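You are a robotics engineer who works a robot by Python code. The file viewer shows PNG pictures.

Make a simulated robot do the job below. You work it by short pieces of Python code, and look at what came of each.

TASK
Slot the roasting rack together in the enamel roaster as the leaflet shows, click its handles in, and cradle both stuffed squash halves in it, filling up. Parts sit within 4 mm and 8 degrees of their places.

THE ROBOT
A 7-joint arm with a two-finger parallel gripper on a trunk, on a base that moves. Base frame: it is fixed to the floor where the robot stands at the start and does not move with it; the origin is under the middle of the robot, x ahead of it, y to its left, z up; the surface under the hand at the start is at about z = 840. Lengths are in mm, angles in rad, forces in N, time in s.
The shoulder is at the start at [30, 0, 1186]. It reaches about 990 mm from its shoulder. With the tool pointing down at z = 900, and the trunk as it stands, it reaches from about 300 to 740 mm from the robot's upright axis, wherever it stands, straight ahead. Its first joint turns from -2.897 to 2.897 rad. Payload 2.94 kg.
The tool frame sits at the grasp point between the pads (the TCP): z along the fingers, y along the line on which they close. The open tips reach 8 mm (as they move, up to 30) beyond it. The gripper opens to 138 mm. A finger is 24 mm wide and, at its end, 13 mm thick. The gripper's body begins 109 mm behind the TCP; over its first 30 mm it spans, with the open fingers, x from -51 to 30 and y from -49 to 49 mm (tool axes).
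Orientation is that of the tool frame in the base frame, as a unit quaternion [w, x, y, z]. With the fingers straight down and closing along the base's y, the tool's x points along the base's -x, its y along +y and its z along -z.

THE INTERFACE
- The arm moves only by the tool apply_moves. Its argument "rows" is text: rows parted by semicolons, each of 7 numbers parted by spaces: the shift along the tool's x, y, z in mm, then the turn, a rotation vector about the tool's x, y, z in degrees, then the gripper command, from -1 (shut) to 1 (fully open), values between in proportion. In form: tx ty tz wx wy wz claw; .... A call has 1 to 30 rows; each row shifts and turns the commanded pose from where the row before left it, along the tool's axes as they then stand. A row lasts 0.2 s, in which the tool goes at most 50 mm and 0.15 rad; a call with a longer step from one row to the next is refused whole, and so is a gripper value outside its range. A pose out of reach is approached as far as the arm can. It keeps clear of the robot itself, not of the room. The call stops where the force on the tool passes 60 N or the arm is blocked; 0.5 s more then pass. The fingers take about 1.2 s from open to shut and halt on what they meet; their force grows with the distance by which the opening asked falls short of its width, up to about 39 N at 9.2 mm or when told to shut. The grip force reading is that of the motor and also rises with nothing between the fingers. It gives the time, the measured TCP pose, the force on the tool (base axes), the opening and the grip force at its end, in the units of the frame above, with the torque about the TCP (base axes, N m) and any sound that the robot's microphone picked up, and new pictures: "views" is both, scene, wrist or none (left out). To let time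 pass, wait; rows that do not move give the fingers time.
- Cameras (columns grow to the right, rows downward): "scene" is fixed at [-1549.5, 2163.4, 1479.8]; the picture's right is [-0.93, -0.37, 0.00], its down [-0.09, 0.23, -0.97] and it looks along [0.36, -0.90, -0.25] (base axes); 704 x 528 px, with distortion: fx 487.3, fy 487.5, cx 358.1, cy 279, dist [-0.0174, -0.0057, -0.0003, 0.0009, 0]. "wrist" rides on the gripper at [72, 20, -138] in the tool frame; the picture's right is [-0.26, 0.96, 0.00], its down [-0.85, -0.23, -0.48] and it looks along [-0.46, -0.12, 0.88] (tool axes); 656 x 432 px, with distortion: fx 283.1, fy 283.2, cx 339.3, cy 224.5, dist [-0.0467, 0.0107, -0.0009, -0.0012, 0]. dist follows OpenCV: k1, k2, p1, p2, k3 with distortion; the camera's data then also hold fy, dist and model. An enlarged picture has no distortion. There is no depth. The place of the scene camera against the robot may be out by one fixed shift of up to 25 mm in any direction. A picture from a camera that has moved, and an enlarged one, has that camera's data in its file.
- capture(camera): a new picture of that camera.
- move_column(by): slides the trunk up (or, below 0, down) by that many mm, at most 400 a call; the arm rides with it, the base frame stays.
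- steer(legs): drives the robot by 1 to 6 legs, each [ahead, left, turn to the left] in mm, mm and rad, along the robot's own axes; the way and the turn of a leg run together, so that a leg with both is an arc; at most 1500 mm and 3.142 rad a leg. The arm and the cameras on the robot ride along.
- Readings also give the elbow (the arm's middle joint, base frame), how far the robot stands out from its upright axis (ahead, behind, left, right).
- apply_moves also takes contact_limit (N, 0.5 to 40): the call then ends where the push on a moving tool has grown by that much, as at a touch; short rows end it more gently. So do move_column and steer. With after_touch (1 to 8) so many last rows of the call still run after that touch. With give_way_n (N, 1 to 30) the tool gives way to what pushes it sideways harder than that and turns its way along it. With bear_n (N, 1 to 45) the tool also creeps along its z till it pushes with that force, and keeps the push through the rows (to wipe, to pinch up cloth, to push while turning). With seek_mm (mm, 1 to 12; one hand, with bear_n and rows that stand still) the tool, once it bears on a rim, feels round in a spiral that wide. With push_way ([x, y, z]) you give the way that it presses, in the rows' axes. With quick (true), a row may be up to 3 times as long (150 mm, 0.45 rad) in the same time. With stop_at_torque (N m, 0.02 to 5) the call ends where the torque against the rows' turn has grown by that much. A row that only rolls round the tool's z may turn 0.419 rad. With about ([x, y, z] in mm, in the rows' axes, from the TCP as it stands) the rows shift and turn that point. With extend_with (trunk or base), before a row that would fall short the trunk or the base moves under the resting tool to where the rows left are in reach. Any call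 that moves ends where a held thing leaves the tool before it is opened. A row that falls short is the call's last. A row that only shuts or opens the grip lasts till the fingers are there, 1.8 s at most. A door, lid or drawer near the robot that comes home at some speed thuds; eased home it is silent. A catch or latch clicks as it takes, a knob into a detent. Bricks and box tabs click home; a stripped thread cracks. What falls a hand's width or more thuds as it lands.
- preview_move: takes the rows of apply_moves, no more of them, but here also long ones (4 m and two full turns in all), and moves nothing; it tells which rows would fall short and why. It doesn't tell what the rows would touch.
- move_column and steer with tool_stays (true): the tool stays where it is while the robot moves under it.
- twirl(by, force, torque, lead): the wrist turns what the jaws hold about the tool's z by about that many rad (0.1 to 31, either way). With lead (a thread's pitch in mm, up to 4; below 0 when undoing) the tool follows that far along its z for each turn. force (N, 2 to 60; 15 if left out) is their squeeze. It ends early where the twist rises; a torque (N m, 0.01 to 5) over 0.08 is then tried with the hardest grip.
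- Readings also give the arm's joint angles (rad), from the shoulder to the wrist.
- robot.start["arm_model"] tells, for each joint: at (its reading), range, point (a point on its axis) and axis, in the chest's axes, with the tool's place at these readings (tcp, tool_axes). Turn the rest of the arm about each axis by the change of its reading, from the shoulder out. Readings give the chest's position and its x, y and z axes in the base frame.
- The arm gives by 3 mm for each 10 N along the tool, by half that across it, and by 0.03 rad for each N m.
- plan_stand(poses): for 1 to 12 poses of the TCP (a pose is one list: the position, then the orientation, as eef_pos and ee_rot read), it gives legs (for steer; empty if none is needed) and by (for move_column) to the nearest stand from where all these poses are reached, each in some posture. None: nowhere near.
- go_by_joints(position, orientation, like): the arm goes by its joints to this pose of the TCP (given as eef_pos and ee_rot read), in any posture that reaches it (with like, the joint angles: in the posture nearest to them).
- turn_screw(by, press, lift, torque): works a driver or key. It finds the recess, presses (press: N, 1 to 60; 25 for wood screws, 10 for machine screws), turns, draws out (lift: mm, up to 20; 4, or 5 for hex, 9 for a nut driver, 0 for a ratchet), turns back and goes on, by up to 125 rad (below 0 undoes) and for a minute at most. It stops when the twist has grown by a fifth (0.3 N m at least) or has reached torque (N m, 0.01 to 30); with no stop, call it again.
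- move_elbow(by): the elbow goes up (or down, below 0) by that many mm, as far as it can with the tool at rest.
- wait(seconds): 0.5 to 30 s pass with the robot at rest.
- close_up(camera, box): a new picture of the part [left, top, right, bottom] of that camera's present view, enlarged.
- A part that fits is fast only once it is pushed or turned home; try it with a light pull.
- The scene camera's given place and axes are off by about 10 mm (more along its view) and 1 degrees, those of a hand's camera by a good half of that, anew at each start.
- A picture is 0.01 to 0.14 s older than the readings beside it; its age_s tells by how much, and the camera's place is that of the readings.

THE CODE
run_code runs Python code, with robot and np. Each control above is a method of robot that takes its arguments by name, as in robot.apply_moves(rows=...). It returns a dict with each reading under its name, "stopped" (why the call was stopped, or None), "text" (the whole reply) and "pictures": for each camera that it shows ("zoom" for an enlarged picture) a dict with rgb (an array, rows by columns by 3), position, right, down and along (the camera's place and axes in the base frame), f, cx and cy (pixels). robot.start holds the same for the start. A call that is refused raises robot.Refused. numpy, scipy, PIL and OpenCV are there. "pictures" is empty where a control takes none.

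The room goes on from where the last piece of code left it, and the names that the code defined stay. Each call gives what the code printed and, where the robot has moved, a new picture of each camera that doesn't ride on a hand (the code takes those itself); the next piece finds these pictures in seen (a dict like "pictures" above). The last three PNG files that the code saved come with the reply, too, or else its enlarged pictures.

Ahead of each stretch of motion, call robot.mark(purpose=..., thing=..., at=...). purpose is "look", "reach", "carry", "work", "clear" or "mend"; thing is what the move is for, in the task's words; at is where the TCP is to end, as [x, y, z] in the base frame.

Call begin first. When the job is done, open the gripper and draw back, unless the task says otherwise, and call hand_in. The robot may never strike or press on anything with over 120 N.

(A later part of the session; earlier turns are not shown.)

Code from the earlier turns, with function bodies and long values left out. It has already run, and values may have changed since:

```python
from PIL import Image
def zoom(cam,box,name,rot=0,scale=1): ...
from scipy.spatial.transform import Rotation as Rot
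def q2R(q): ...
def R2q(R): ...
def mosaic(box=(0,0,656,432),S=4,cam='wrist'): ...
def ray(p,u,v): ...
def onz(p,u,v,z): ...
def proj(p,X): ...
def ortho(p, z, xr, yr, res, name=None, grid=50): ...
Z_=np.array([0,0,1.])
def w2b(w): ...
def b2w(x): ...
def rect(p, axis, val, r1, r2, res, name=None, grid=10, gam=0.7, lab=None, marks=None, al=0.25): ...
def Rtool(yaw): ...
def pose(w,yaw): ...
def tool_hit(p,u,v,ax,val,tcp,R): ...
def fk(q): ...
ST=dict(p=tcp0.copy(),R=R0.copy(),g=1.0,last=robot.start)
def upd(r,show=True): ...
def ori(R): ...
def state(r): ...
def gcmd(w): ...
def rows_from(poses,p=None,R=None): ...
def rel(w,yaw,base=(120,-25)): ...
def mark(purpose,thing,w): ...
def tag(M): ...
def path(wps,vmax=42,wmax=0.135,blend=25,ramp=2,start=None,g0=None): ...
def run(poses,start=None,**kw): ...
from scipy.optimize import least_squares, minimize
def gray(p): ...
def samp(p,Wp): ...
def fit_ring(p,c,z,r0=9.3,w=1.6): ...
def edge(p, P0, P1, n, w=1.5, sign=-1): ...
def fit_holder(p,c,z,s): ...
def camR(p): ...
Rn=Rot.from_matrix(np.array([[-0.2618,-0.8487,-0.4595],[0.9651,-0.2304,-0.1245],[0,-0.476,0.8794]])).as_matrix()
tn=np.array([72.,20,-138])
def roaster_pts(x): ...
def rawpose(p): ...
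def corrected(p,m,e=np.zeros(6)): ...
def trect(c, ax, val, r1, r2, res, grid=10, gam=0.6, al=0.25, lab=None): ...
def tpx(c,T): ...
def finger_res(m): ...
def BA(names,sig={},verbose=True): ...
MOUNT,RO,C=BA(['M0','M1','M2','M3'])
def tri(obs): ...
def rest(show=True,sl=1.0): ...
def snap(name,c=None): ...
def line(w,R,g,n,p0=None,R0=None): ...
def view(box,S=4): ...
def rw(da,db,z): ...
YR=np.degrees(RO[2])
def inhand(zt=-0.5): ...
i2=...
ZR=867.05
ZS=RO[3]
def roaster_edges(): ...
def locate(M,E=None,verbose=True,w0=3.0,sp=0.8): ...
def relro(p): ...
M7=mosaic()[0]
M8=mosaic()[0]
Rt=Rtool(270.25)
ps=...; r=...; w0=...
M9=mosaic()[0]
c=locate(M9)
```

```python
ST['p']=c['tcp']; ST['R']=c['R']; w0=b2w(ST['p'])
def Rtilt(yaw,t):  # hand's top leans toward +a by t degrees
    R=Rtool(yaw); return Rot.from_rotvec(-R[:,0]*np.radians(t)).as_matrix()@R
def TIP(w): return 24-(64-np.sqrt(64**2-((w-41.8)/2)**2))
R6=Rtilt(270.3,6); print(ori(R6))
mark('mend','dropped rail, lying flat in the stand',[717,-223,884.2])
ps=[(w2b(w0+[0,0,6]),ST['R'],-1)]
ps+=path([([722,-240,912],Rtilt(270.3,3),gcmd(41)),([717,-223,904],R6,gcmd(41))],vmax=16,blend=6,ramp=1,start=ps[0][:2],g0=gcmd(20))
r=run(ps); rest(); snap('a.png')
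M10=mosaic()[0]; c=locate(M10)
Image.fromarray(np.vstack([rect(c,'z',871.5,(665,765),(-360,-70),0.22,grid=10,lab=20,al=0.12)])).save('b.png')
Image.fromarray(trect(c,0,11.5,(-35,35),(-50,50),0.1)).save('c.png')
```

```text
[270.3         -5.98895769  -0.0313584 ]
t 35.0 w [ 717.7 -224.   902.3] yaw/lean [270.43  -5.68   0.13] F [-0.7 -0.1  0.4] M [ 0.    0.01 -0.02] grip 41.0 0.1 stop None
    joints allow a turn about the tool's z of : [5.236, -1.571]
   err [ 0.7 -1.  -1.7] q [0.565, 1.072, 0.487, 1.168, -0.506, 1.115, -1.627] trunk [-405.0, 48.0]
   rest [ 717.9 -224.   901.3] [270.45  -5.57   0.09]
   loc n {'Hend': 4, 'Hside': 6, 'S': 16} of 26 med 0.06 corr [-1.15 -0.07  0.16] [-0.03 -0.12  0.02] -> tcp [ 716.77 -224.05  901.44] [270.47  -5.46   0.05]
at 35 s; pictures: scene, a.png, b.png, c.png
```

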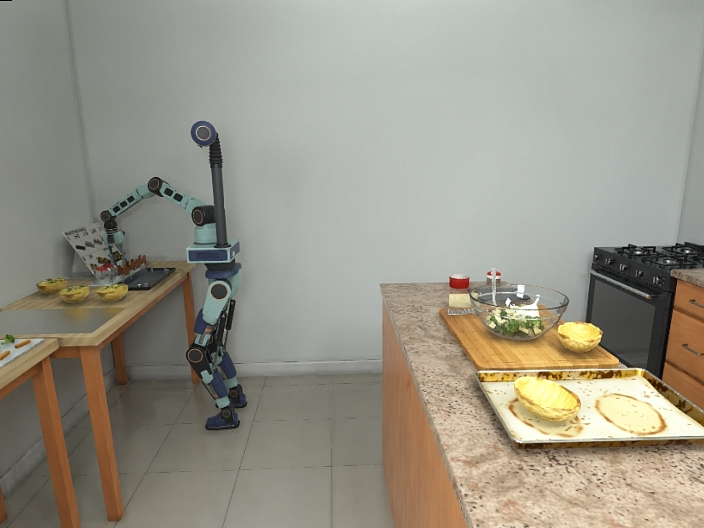

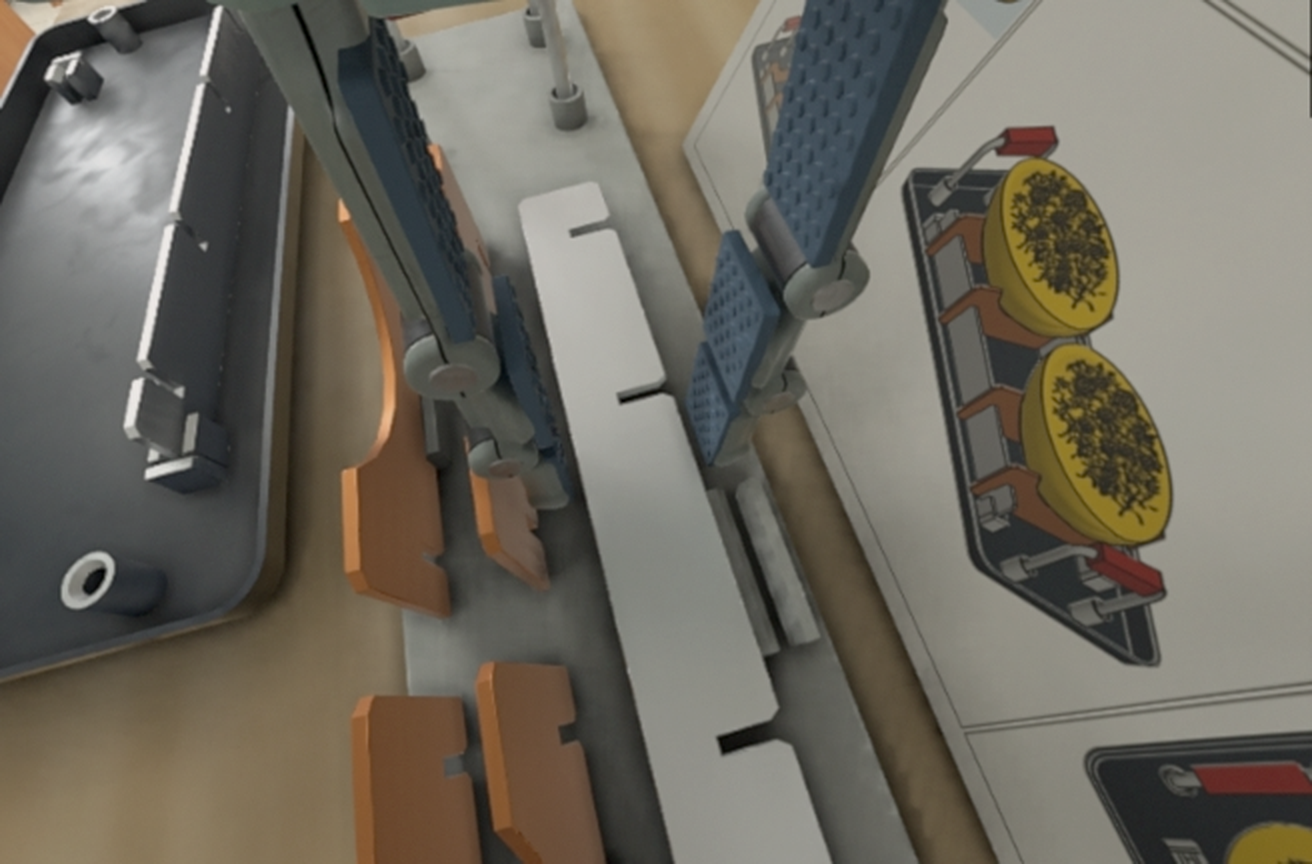

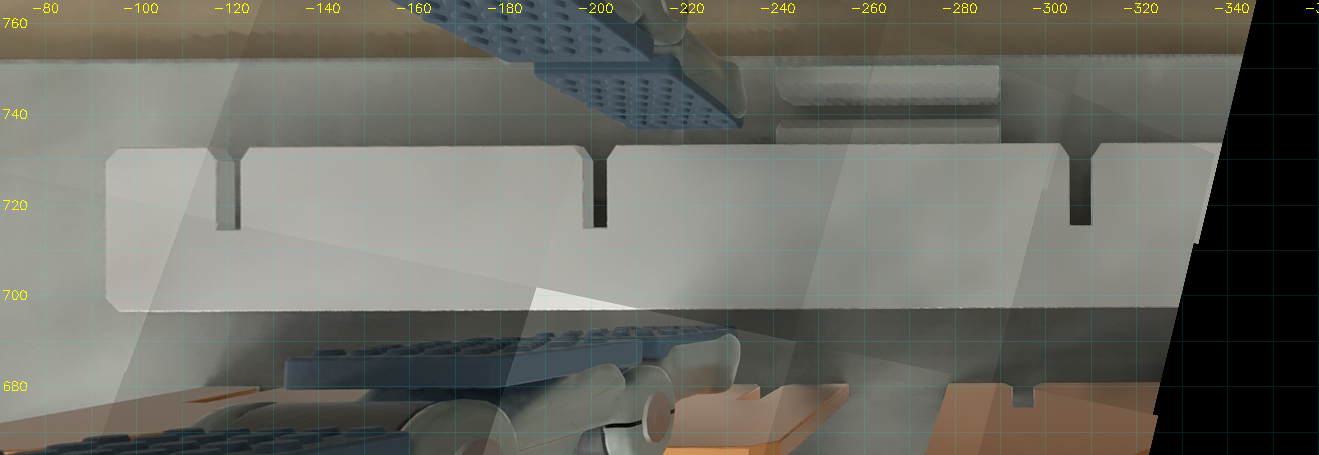

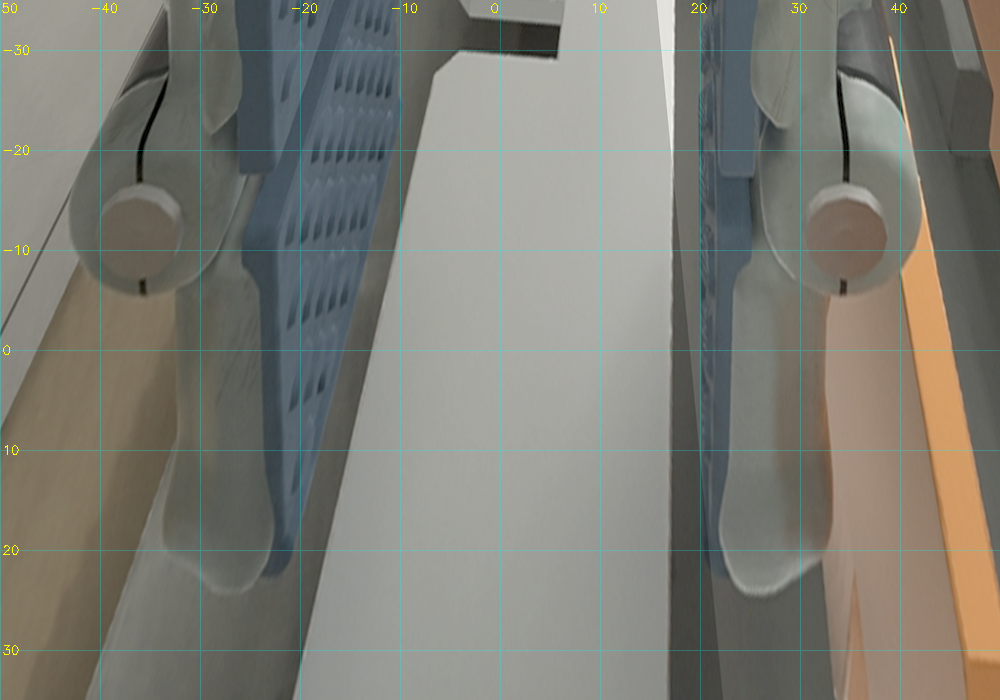

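```python
ST['p']=c['tcp']; ST['R']=c['R']
r=run(line([716.9,-223,884.2],R6,gcmd(41),4),contact_limit=5); rest()
if r['stopped'] is None:
    r=run([(ST['p'],ST['R'],gcmd(33)),(ST['p'],ST['R'],-1)]); rest()
    cA=view((246,60,410,400)); w0=b2w(ST['p'])
    r=run(line(w0+[0.5,0,14],ST['R'],-1,3)+[(w2b(w0+[0.5,0,14]),ST['R'],-1)]*2); rest()
    cB=view((246,60,410,400))
    Image.fromarray(np.vstack([trect(k,2,12.5,(-30,30),(-150,100),0.2,grid=10,lab=20,al=0.15) for k in(cA,cB)])).save('b.png')
snap('a.png')
zoom('scene',[90,240,170,293],'c.png',scale=1.6);
```

```text
t 36.3 w [ 720.4 -219.9  885.1] yaw/lean [270.42  -6.06   0.3 ] F [-0.2 -0.2  0.1] M [-0.03  0.03  0.03] grip 41.0 0.0 stop None
    joints allow a turn about the tool's z of : [5.236, -1.571]
   err [3.5 3.1 0.9] q [0.553, 1.107, 0.478, 1.148, -0.511, 1.107, -1.621] trunk [-405.0, 48.0]
   rest [ 718.6 -221.   884.8] [270.49  -6.06   0.16]
t 37.3 w [ 720.2 -220.1  885. ] yaw/lean [269.92  -6.15   0.26] F [-0.7 -0.  -0.4] M [-0.02  0.02  0.  ] grip 36.0 37.2 stop None
    mean force : [-0.17, -0.11, 0.2]
    joints allow a turn about the tool's z of : [5.236, -1.571]
   err [1.6 1.  0.2] q [0.552, 1.107, 0.476, 1.147, -0.51, 1.108, -1.614] trunk [-405.0, 48.0]
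   rest [ 718.9 -220.1  883.6] [269.96  -6.06   0.18]
t 38.4 w [ 717.7 -221.8  897.9] yaw/lean [270.02  -6.15   0.26] F [ 0.1 -0.9 -0.7] M [ 0.06 -0.01 -0.03] grip 36.0 37.1 stop None
    mean force : [-0.07, -0.15, -0.68]
    joints allow a turn about the tool's z of : [5.236, -1.571]
   err [-1.6 -1.7  0.3] q [0.557, 1.084, 0.482, 1.15, -0.501, 1.126, -1.62] trunk [-405.0, 48.0]
   rest [ 718.1 -222.8  897.7] [269.98  -6.11   0.24]
at 38 s; pictures: scene, b.png, a.png, c.png
```

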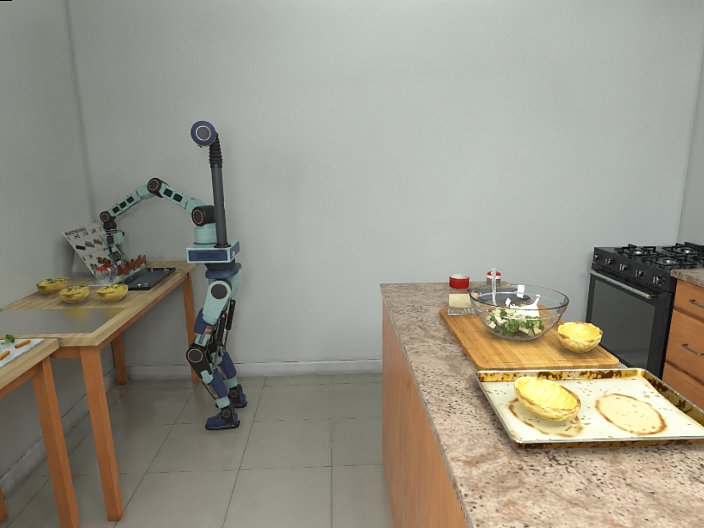

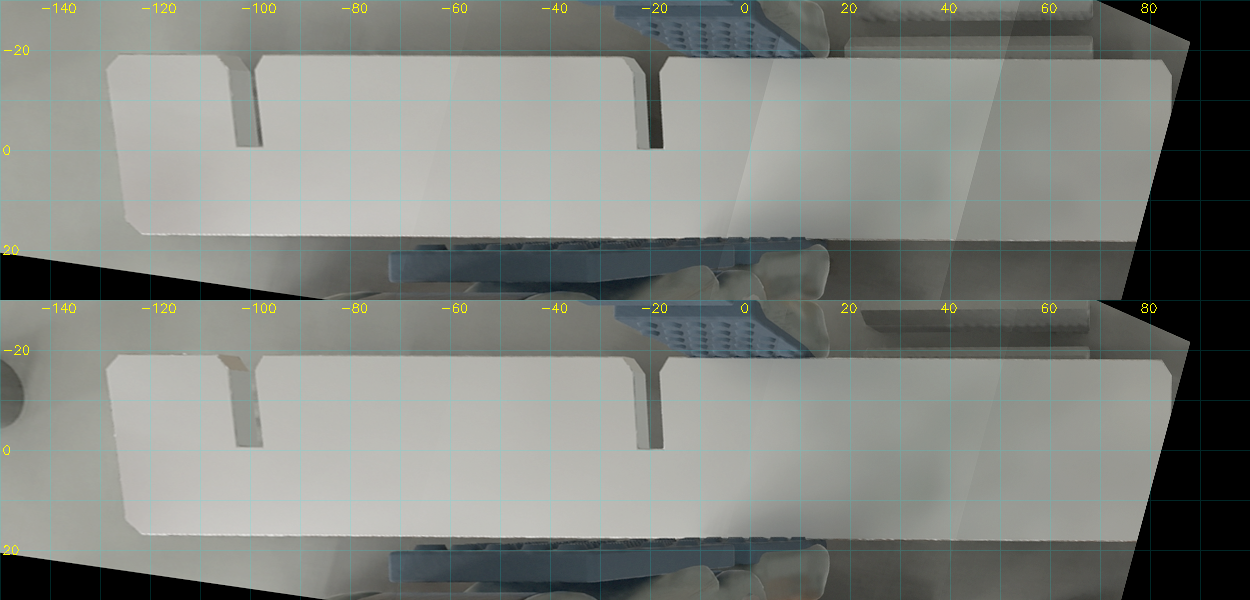

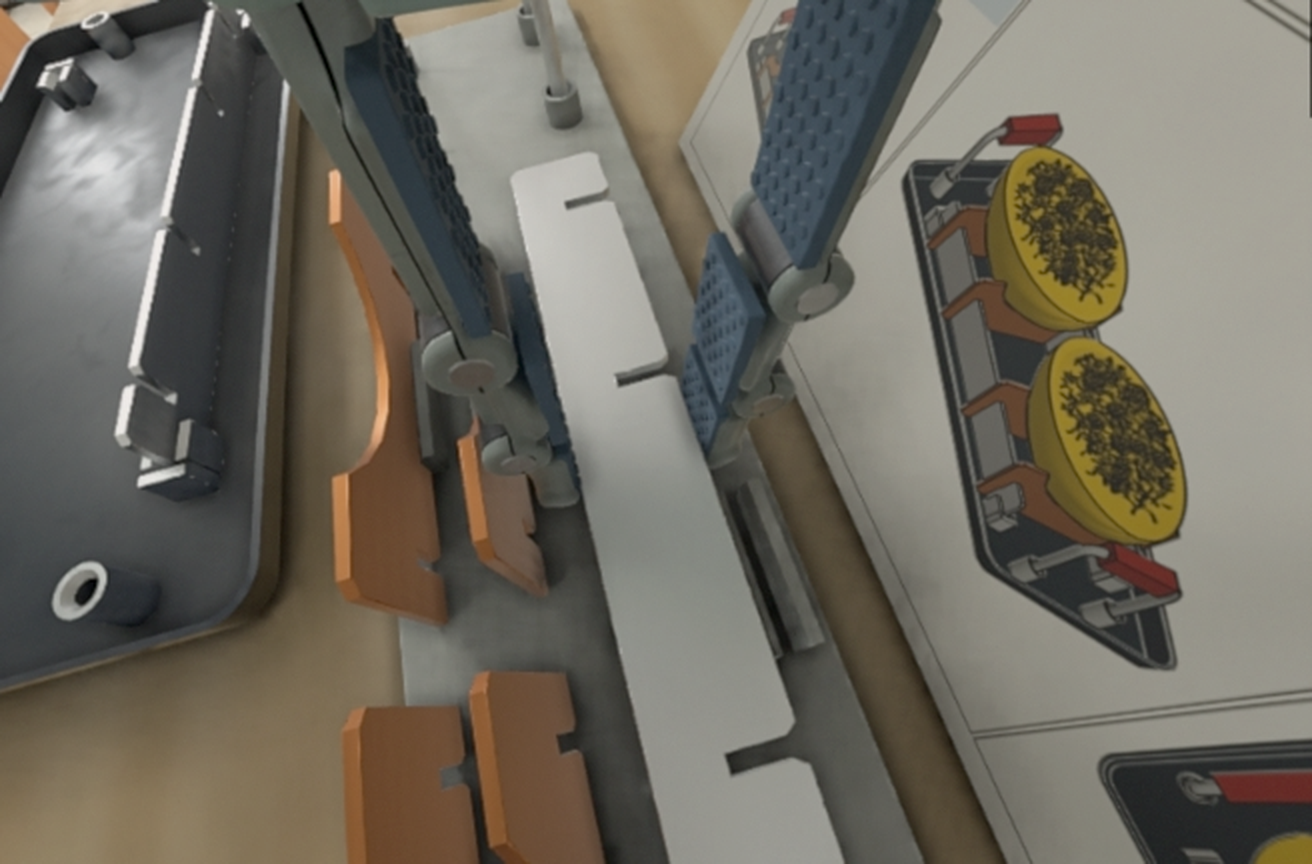

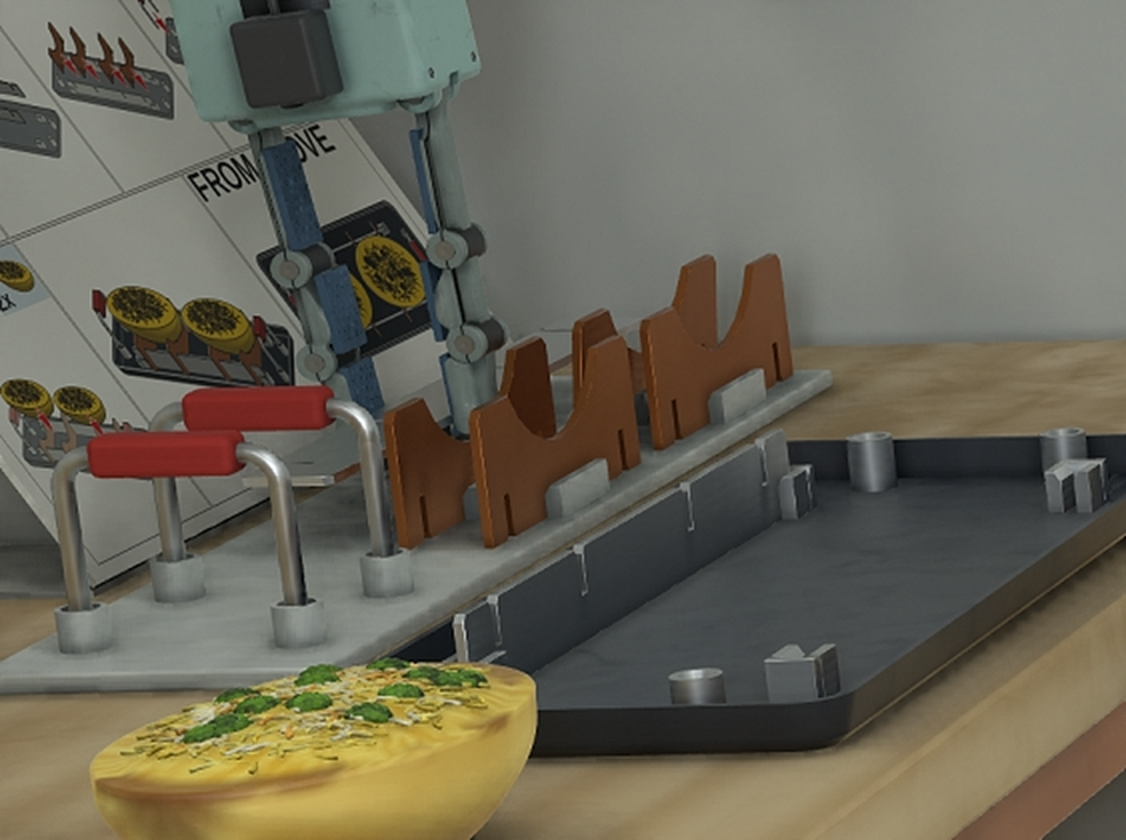

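```python
w0=b2w(ST['p']); R5=Rtilt(270+YR+0.2,5.5)
mark('mend','dropped rail, laid on the near holders to grip it anew',rw(-55.6,32.7,885.3))
ps=path([([w0[0]+3,w0[1],975],R6,-1),([620,-170,975],R5,-1),(rw(-50,22,940),R5,-1),(rw(-55.6,32.7,897),R5,-1)],vmax=26,blend=18,ramp=3)
print(len(ps), robot.preview_move(rows=rows_from(ps))['text'])
r=run(ps); rest(); snap('a.png')
M11=mosaic()[0]; c=locate(M11)
Image.fromarray(np.vstack([trect(k,2,12.5,(-30,30),(-150,100),0.2,grid=10,lab=20,al=0.15) for k in(cB,c)])).save('b.png')
for x,y in((-127.8,-1.1),(193.2,0.5)): print(relro(c['tcp']+c['R']@[x,y,16.5]).round(2))
```

```text
22 every row is in reach
t 43.2 w [434.5  21.8 897. ] yaw/lean [270.55  -5.85  -0.25] F [-0.2  0.6  0. ] M [0.02 0.05 0.01] grip 36.0 37.0 stop None
    joints allow a turn about the tool's z of : [5.585, -2.618]
   err [-0.5  0.6  0. ] q [0.3, 0.508, 0.506, 2.402, -0.545, 0.45, -0.916] trunk [-405.0, 48.0]
   rest [435.   20.9 897.2] [270.42  -5.94  -0.33]
   loc n {'far': 7, 'near': 4, 'end': 2, 'S': 16} of 30 med 0.06 corr [-1.34 -0.1   0.09] [-0.03 -0.06  0.07] -> tcp [433.7   20.78 897.3 ] [270.49  -5.88  -0.37]
[-58.98 159.96 880.07]
[ -56.65 -161.03  882.01]
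at 43 s; pictures: scene, a.png, b.png
```

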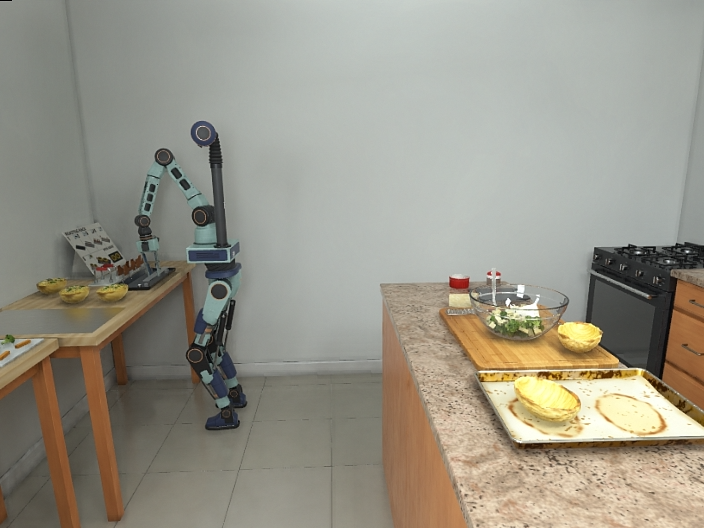

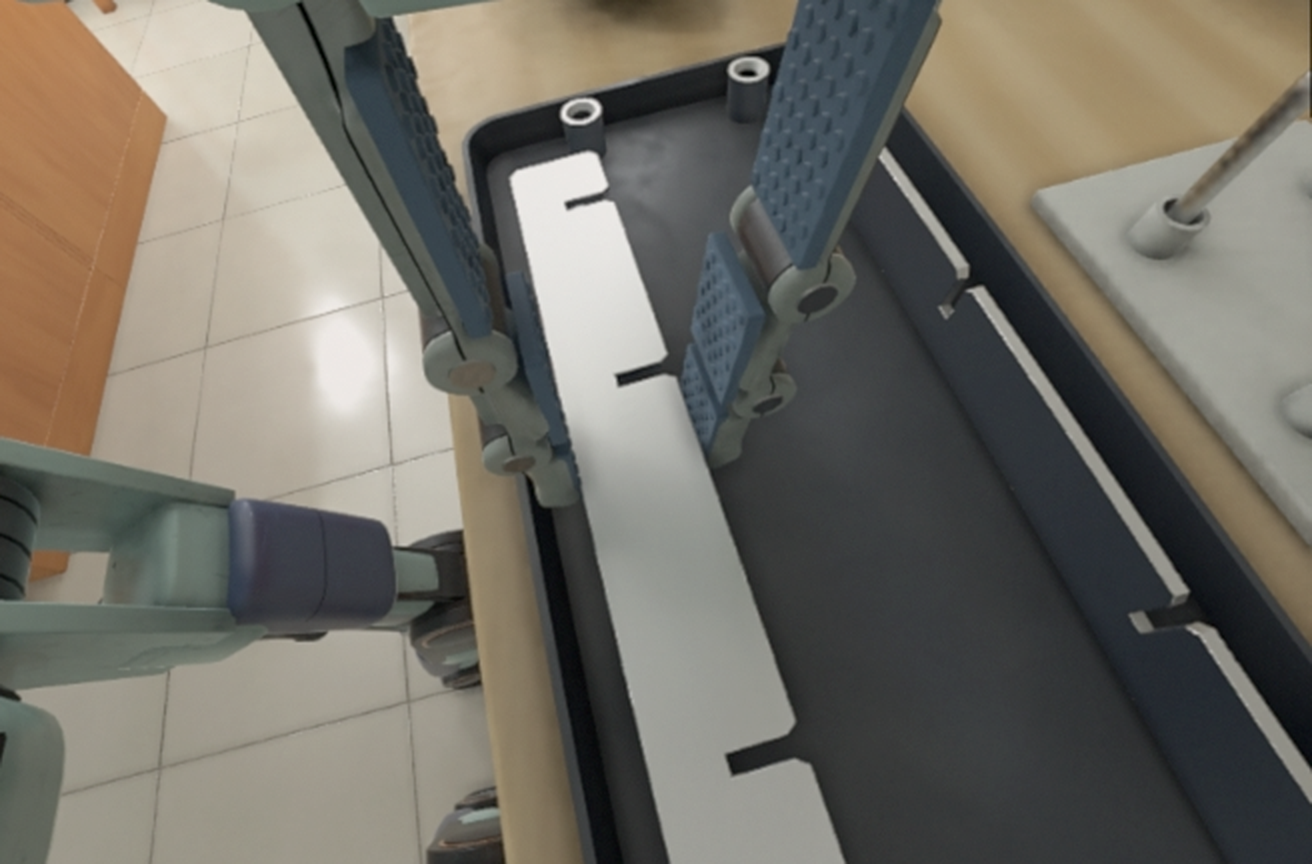

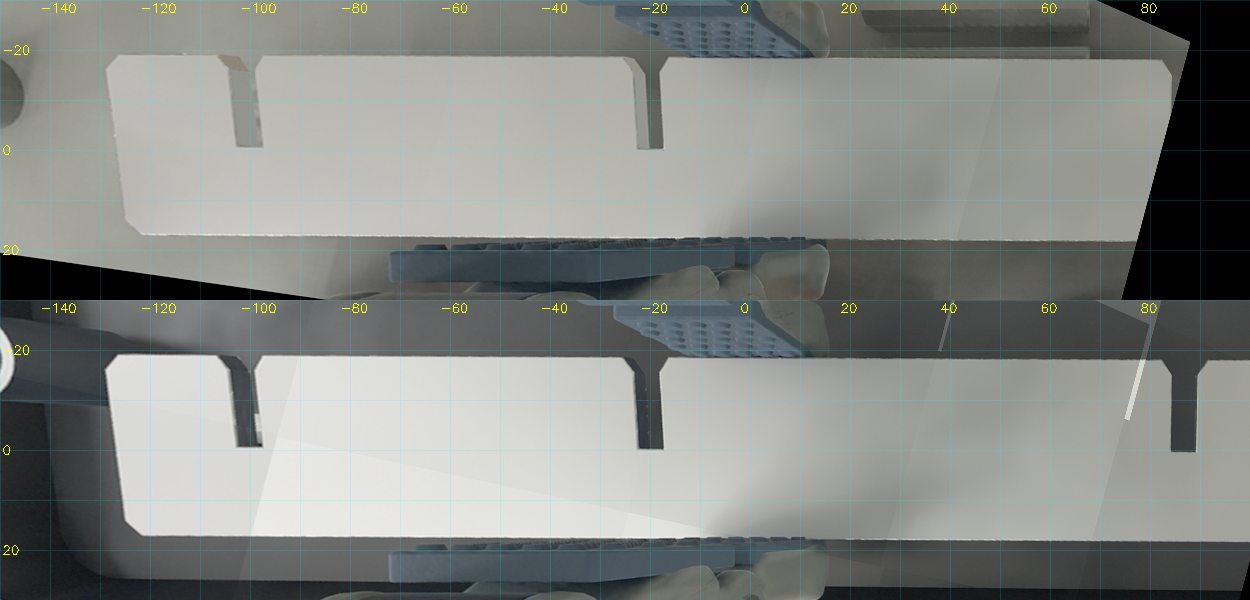

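```python
ST['p']=c['tcp']; ST['R']=c['R']
r=run(line(rw(-55.8,33,882.5),R5,-1,5),contact_limit=4); rest()
assert r['stopped'] and abs(b2w(ST['p'])[2]-885)<3
r=run([(ST['p'],ST['R'],gcmd(42))]); rest()
DELTA=7.0
def rows_from(poses,p=None,R=None):
    p=ST['p'] if p is None else p; R=ST['R'] if R is None else R
    out=[]
    for (p2,R2,g) in poses:
        t=R.T@((p2-DELTA*R2[:,2])-(p-DELTA*R[:,2])); w=np.degrees(Rot.from_matrix(R.T@R2).as_rotvec())
        out.append(' '.join('%.3f'%v for v in list(t)+list(w)+[g])); p,R=p2,R2
    return '; '.join(out)
def corrected(p,m,e=np.zeros(6)):
    pos,Rc=rawpose(p); Rt=Rc@Rn.T
    tcp=pos-Rt@tn+e[:3]+DELTA*(Rt[:,2]+Z_); Rt=Rot.from_rotvec(e[3:]).as_matrix()@Rt
    Rc2=Rt@Rot.from_rotvec(m[3:]).as_matrix()@Rn
    d=dict(p); d.update(position=tcp+Rt@(tn+m[:3]),right=Rc2[:,0],down=Rc2[:,1],along=Rc2[:,2],tcp=tcp,R=Rt)
    return d
w0=b2w(ST['p']); R50=Rtilt(270+YR,50)
mark('mend','dropped rail, to grip it by its faces',rw(-40,0,883.5))
ps=path([(w0+[1,0,24],R5,gcmd(42)),(rw(-22,10,922),Rtilt(270+YR,30),gcmd(26)),(rw(-16,0,895),R50,gcmd(24))],vmax=20,wmax=0.11,blend=8,ramp=2)
print(len(ps), robot.preview_move(rows=rows_from(ps))['text'])
snap('a.png')
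```

```text
t 44.9 w [436.9  23.5 884.9] yaw/lean [269.77  -5.36   0.1 ] F [-0.8  1.  -0.7] M [-0.19  0.04 -0.01] grip 36.0 37.2 stop stopped in row 5: the force on the tool changed by as much as was asked; the commanded pose now lies on the row's line, as far along as the tool got
    joints allow a turn about the tool's z of : [5.585, -2.618]
    stopped in row 5 : the force on the tool changed by as much as was asked; the commanded pose now lies on the row's line, as far along as the tool got
   err [2.2 2.  2.4] q [0.264, 0.541, 0.464, 2.4, -0.578, 0.403, -0.88] trunk [-405.0, 49.0]
   rest [436.9  23.1 884.8] [269.8   -5.37   0.22]
t 45.5 w [435.6  22.6 884.6] yaw/lean [269.77  -5.36   0.1 ] F [0.  0.8 0.6] M [-0.    0.01  0.01] grip 41.6 0.1 stop None
    mean force : [0.12, 0.24, -0.16]
    joints allow a turn about the tool's z of : [5.585, -2.618]
   err [-1.3 -0.6 -0.2] q [0.264, 0.539, 0.463, 2.403, -0.579, 0.401, -0.876] trunk [-405.0, 49.0]
   rest [437.3  22.7 884.1] [269.88  -5.39   0.14]
11 every row is in reach
at 46 s; pictures: scene, a.png
```

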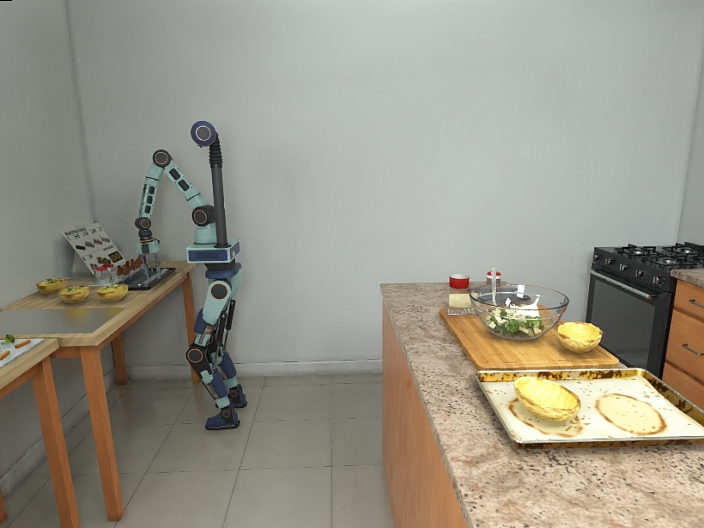

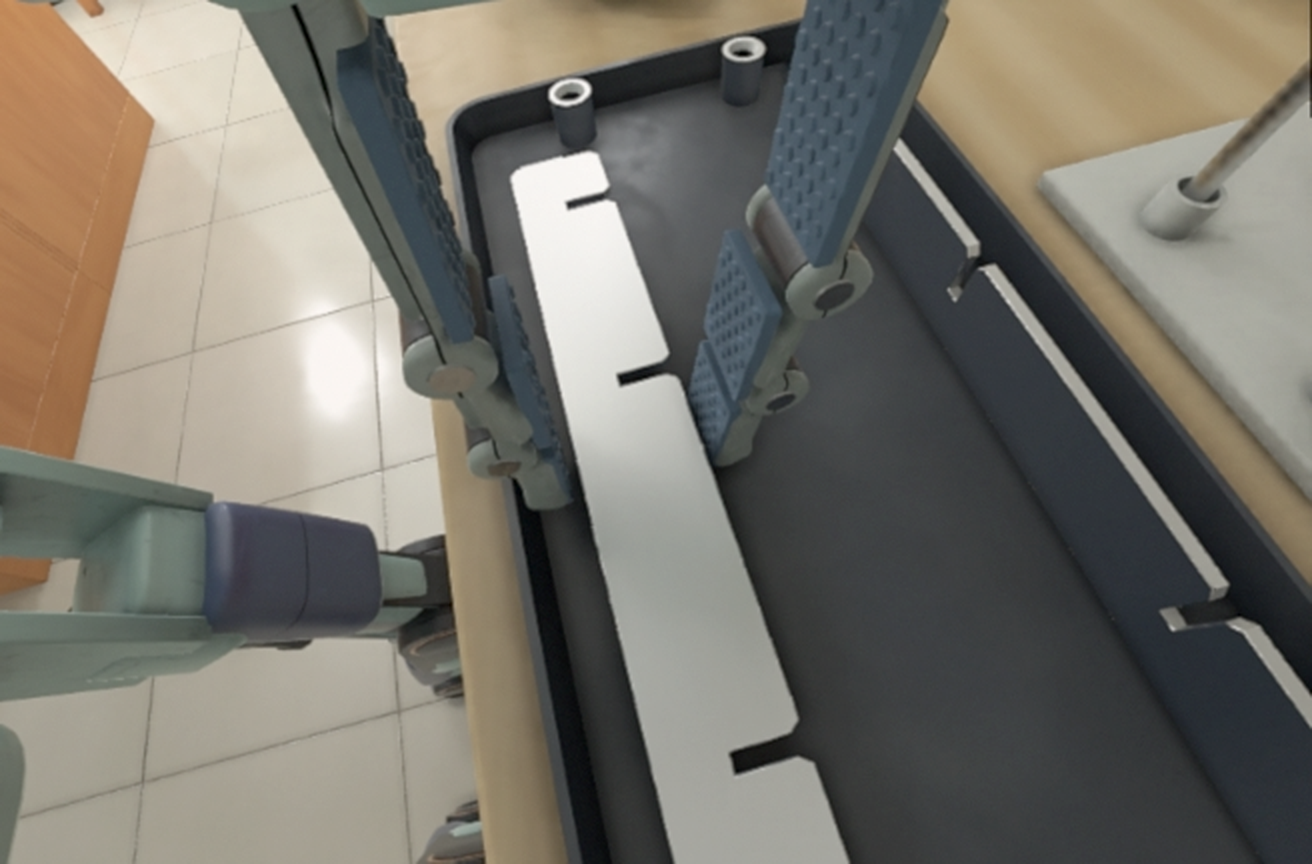

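```python
r=run(ps); rest(); snap('a.png')
M12=mosaic()[0]; c=locate(M12,w0=4,sp=1.5)
rect(c,'z',872.6,(380,500),(-150,220),0.27,'b.png',grid=10,lab=20,al=0.1)
zoom('scene',[100,235,180,298],'c.png',scale=1.6);
print('F raw',b2w(r['contact_force']))
```

```text
t 48.1 w [477.9 -10.9 894.6] yaw/lean [269.74 -43.84   0.28] F [ 0.3 -0.3  0.1] M [ 0.01 -0.    0.02] grip 25.0 0.0 stop None
    joints allow a turn about the tool's z of : [5.411, -2.269]
   err [ 3.5  0.8 -0.4] q [0.309, 1.091, 0.496, 1.564, -0.325, 1.484, -1.243] trunk [-405.0, 49.0]
   rest [472.5 -11.2 895.8] [269.65 -43.88   0.4 ]
   loc n {'near': 2, 'far': 3, 'Hend': 2, 'S': 5} of 16 med 0.1 corr [ 1.91 -6.05  2.66] [-0.02 -0.01  0.09] -> tcp [474.4  -17.22 898.48] [269.75 -43.87   0.32]
F raw [ 0.32251518 -0.25687342  0.1       ]
at 48 s; pictures: scene, a.png, b.png, c.png
```

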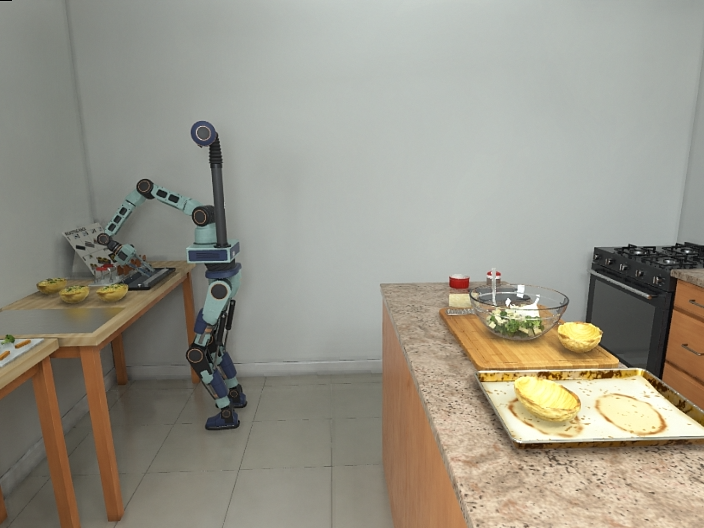

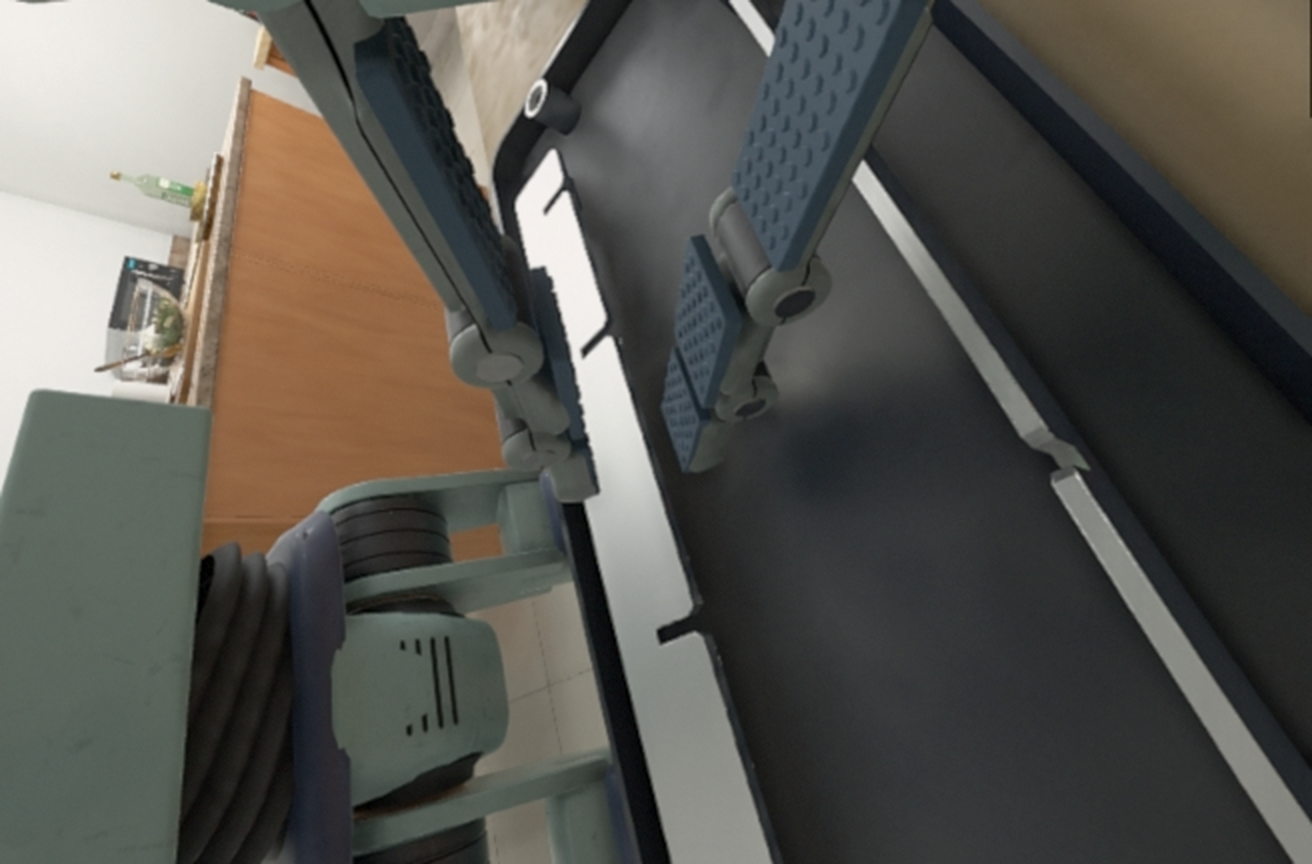

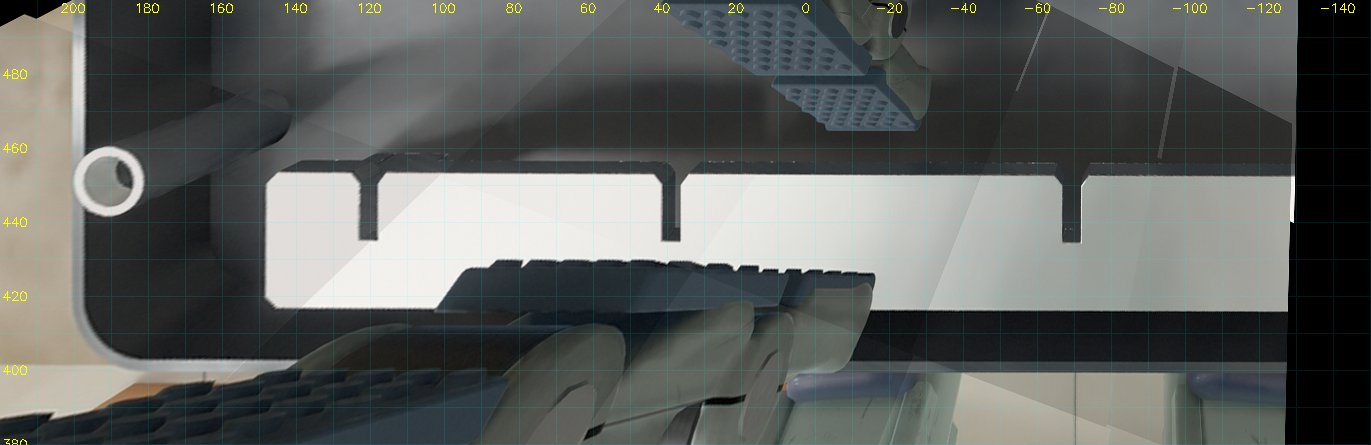

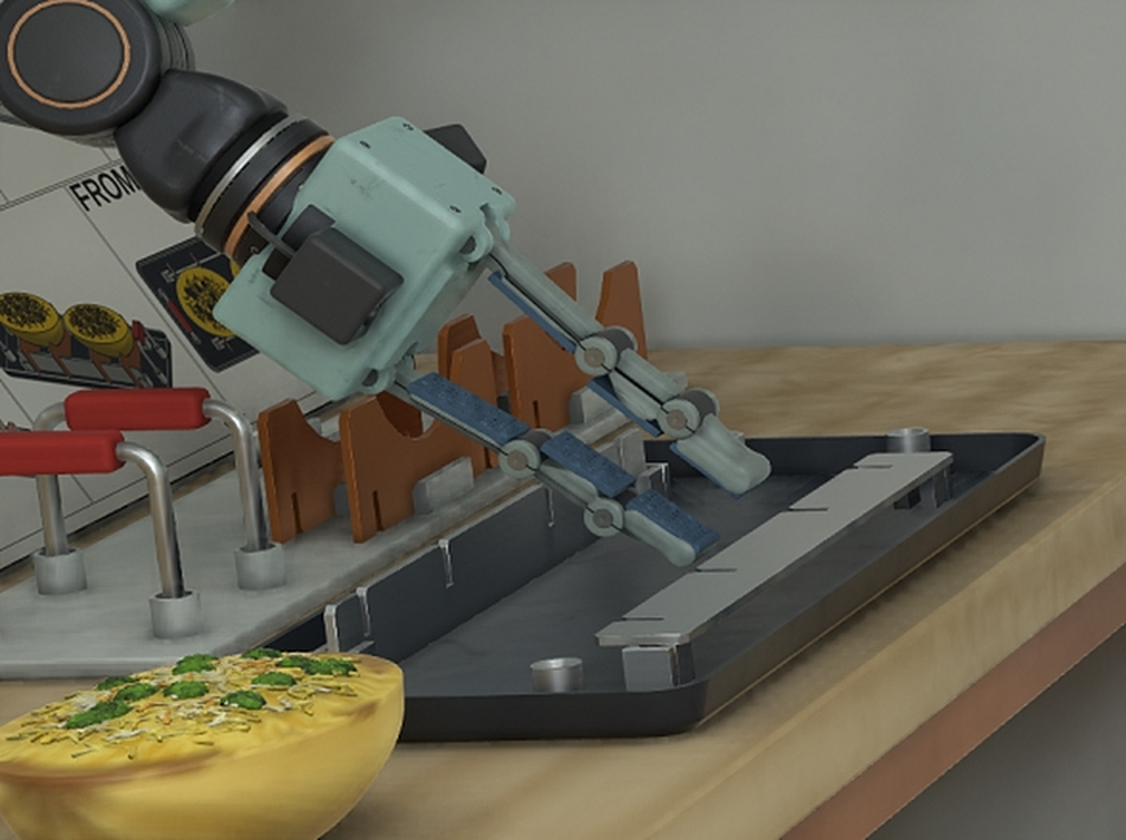

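```python
E2=[e for e in roaster_edges() if e[4] not in('Hend','Hside')]
c=locate(M12,E=E2,w0=3,sp=1.0)
rect(c,'z',872.6,(380,500),(-150,220),0.27,'b.png',grid=10,lab=20,al=0.1,marks=[rw(-40,202,0)])
rect(c,'z',887.3,(530,600),(-150,220),0.27,'c.png',grid=10,lab=20,al=0.1,marks=[rw(60,k,0) for k in(-53.3,53.3,134)]);
```

```text
loc n {'near': 2, 'far': 3, 'end': 1, 'S': 5} of 14 med 0.17 corr [ 1.83 -4.65  2.52] [-0.12  0.01  0.19] -> tcp [474.32 -15.81 898.34] [269.85 -43.89   0.17]
at 48 s; pictures: b.png, c.png
```

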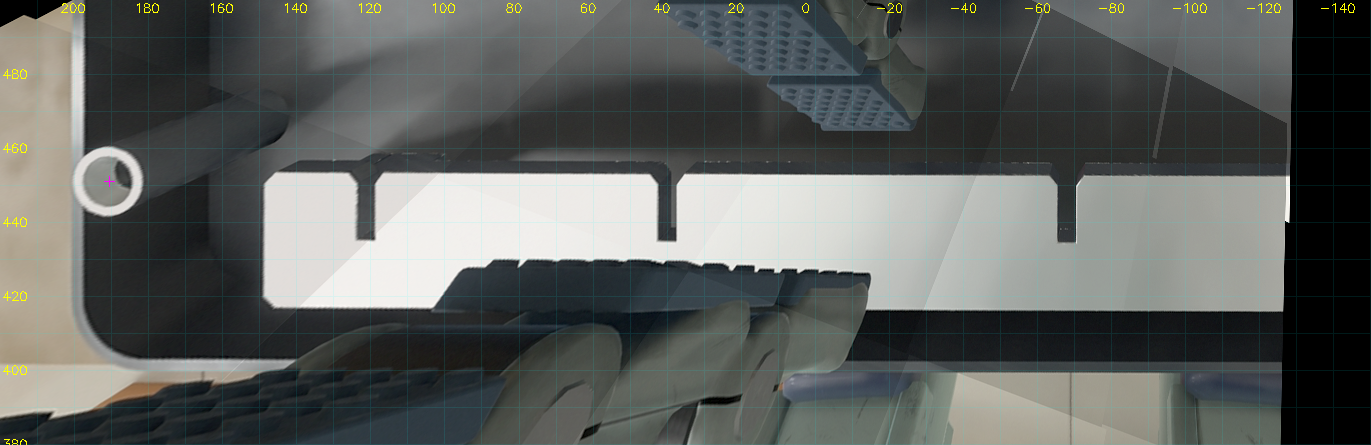

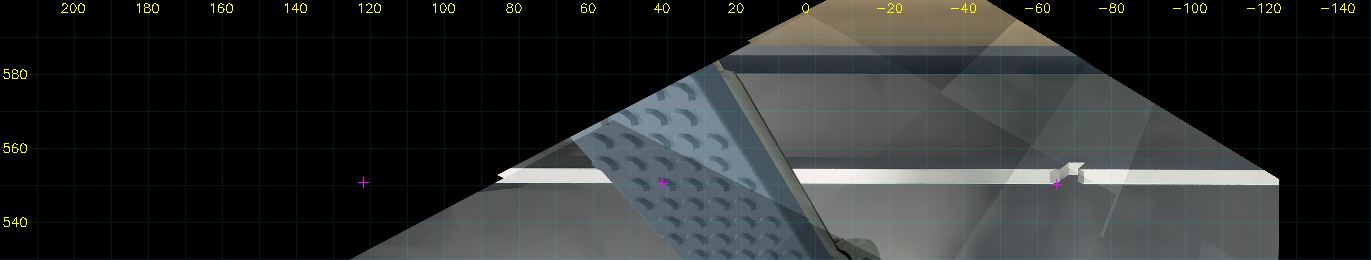

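```python
def px(c,w): return proj(c,w2b(w))
rg=fit_ring(c,(451,190.5),ZS,r0=9.2); print(rg)
pts=[(px(c,[*rg[0],ZS]),rw(-40,202,ZS),(0.2,0.3)),
     (px(c,[552.4,-68.2,887.3]),rw(60,-53.3,887.3),(0.5,0.7)),
     (px(c,[552.7,70,887.3]),rw(60,80,887.3),(0.5,1e3)),
     (px(c,[587.6,-50,887.3]),rw(98,-40,ZR),(0.2,1e3)),
     (px(c,[430,200.6,872.6]),rw(-60,224.85,ZR),(1e3,0.5))]
fl=[(px(c,[435.4,121.2,872.6]),133.8),(px(c,[435.0,40.0,872.6]),53.3),(px(c,[434.5,-68.1,872.6]),-53.3)]
def F(x):
    k=corrected(M12,MOUNT,x[:6]); o=[x[:3]/[1.5,1.5,1.5],x[3:6]/0.0015]
    for uv,w,s in pts: o.append((b2w(onz(k,*uv,w[2]))-w)[:2]/s)
    for uv,db in fl: o.append([(b2w(onz(k,*uv,872.7))[1]-x[6]-db)/0.3])
    return np.concatenate(o)
s=least_squares(F,np.r_[np.zeros(6),-11],x_scale='jac'); print(s.fun.round(1),b2w(s.x[:3]),s.x[6])
c=corrected(M12,MOUNT,s.x[:6]); print(b2w(c['tcp']),ori(c['R']))
rect(c,'z',872.6,(380,500),(-150,220),0.27,'b.png',grid=10,lab=20,al=0.1,marks=[rw(-40,202,0)]);
rect(c,'z',ZR,(380,600),(-150,220),0.27,'c.png',grid=10,lab=20,al=0.1,marks=[(e[0]+e[1])/2 for e in E2]);
```

```text
(array([451.26937203, 190.65259938]), np.float64(9.284599002522876), np.float64(0.05171927262506504))
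[ 0.1 -1.   0.3 -0.2  0.1 -0.1 -0.2  0.7 -0.1 -0.4  0.4  0.   0.1  0.  -0.  -0.5 -0.8  0.2  0.6] [-0.51841376 -1.33632049  0.52269841] -11.82114776283618
[471.97069048 -12.50064649 896.34042273] [269.64095439 -43.8915893    0.40522972]
at 48 s; pictures: b.png, c.png
```

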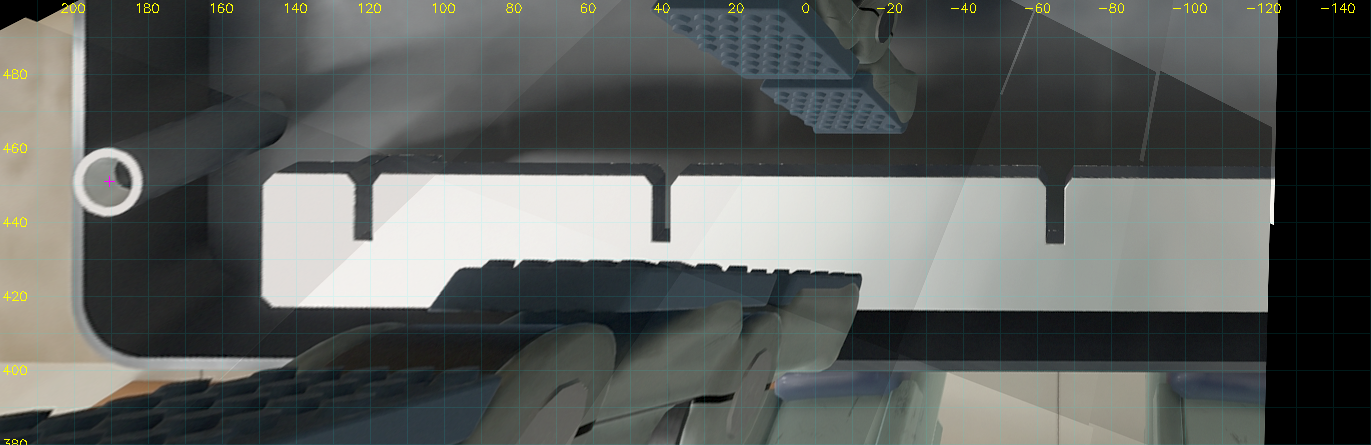

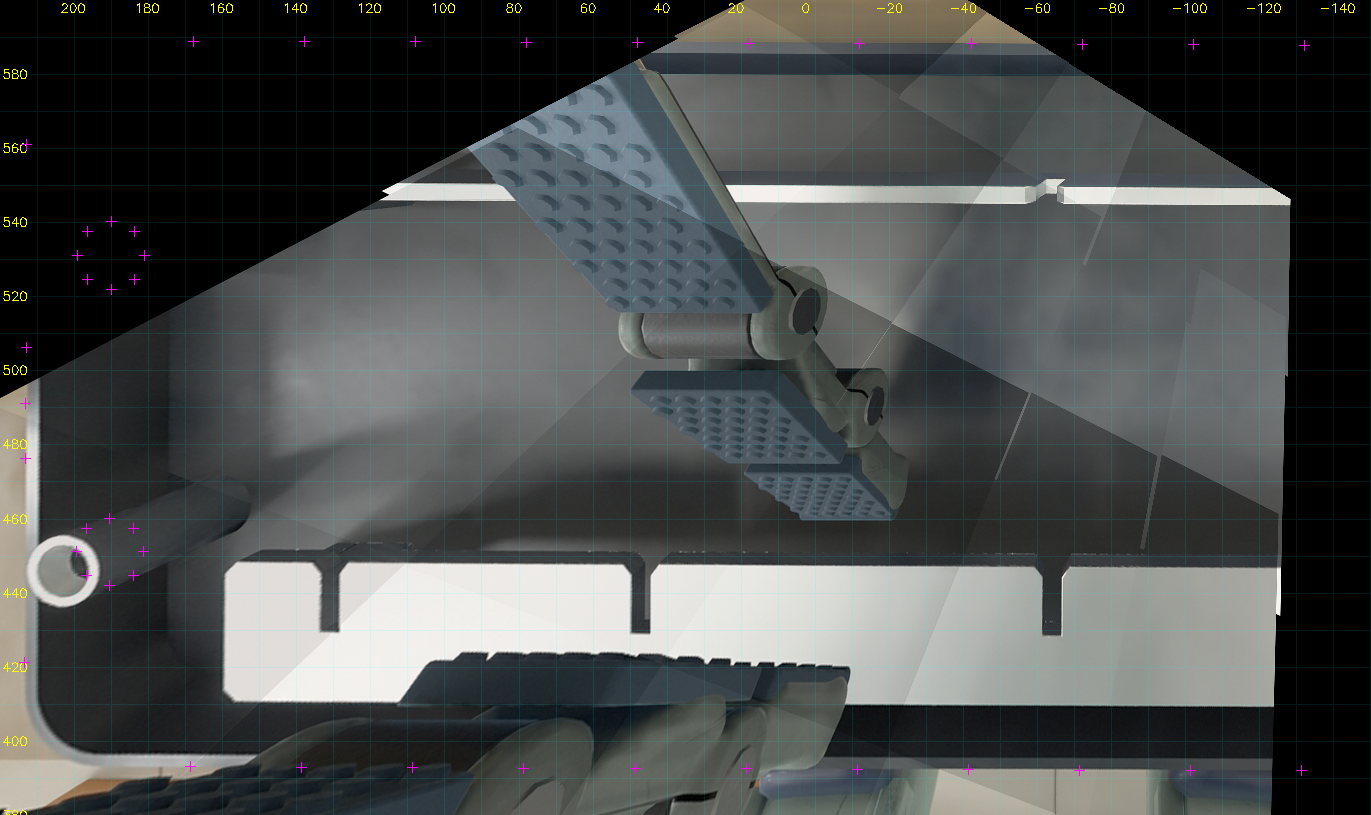

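```python
ST['p']=c['tcp']; ST['R']=c['R']
r=run(line([465,-11.8,880.5],R50,gcmd(24),6),contact_limit=3); rest()
M13=mosaic((164,0,492,432))[0]; c=corrected(M13,MOUNT)
snap('a.png'); rect(c,'z',872.6,(380,500),(-150,220),0.27,'b.png',grid=10,lab=20,al=0.1,marks=[rw(-40,202,0)]);
zoom('scene',[110,245,180,292],'c.png',scale=1.6);
```

```text
t 50.0 w [473.4 -12.6 879.3] yaw/lean [269.72 -43.88  -0.  ] F [-0.1 -1.3  0.8] M [-0.03 -0.01  0.05] grip 25.0 0.0 stop stopped in row 6: the force on the tool changed by as much as was asked; the commanded pose now lies on the row's line, as far along as the tool got
    joints allow a turn about the tool's z of : [5.411, -2.269]
    stopped in row 6 : the force on the tool changed by as much as was asked; the commanded pose now lies on the row's line, as far along as the tool got
   err [ 8.4 -0.8 -1.2] q [0.302, 1.112, 0.483, 1.573, -0.337, 1.454, -1.234] trunk [-405.0, 49.0]
   rest [468.2 -12.6 881.8] [269.66 -43.88   0.01]
at 50 s; pictures: scene, a.png, b.png, c.png
```

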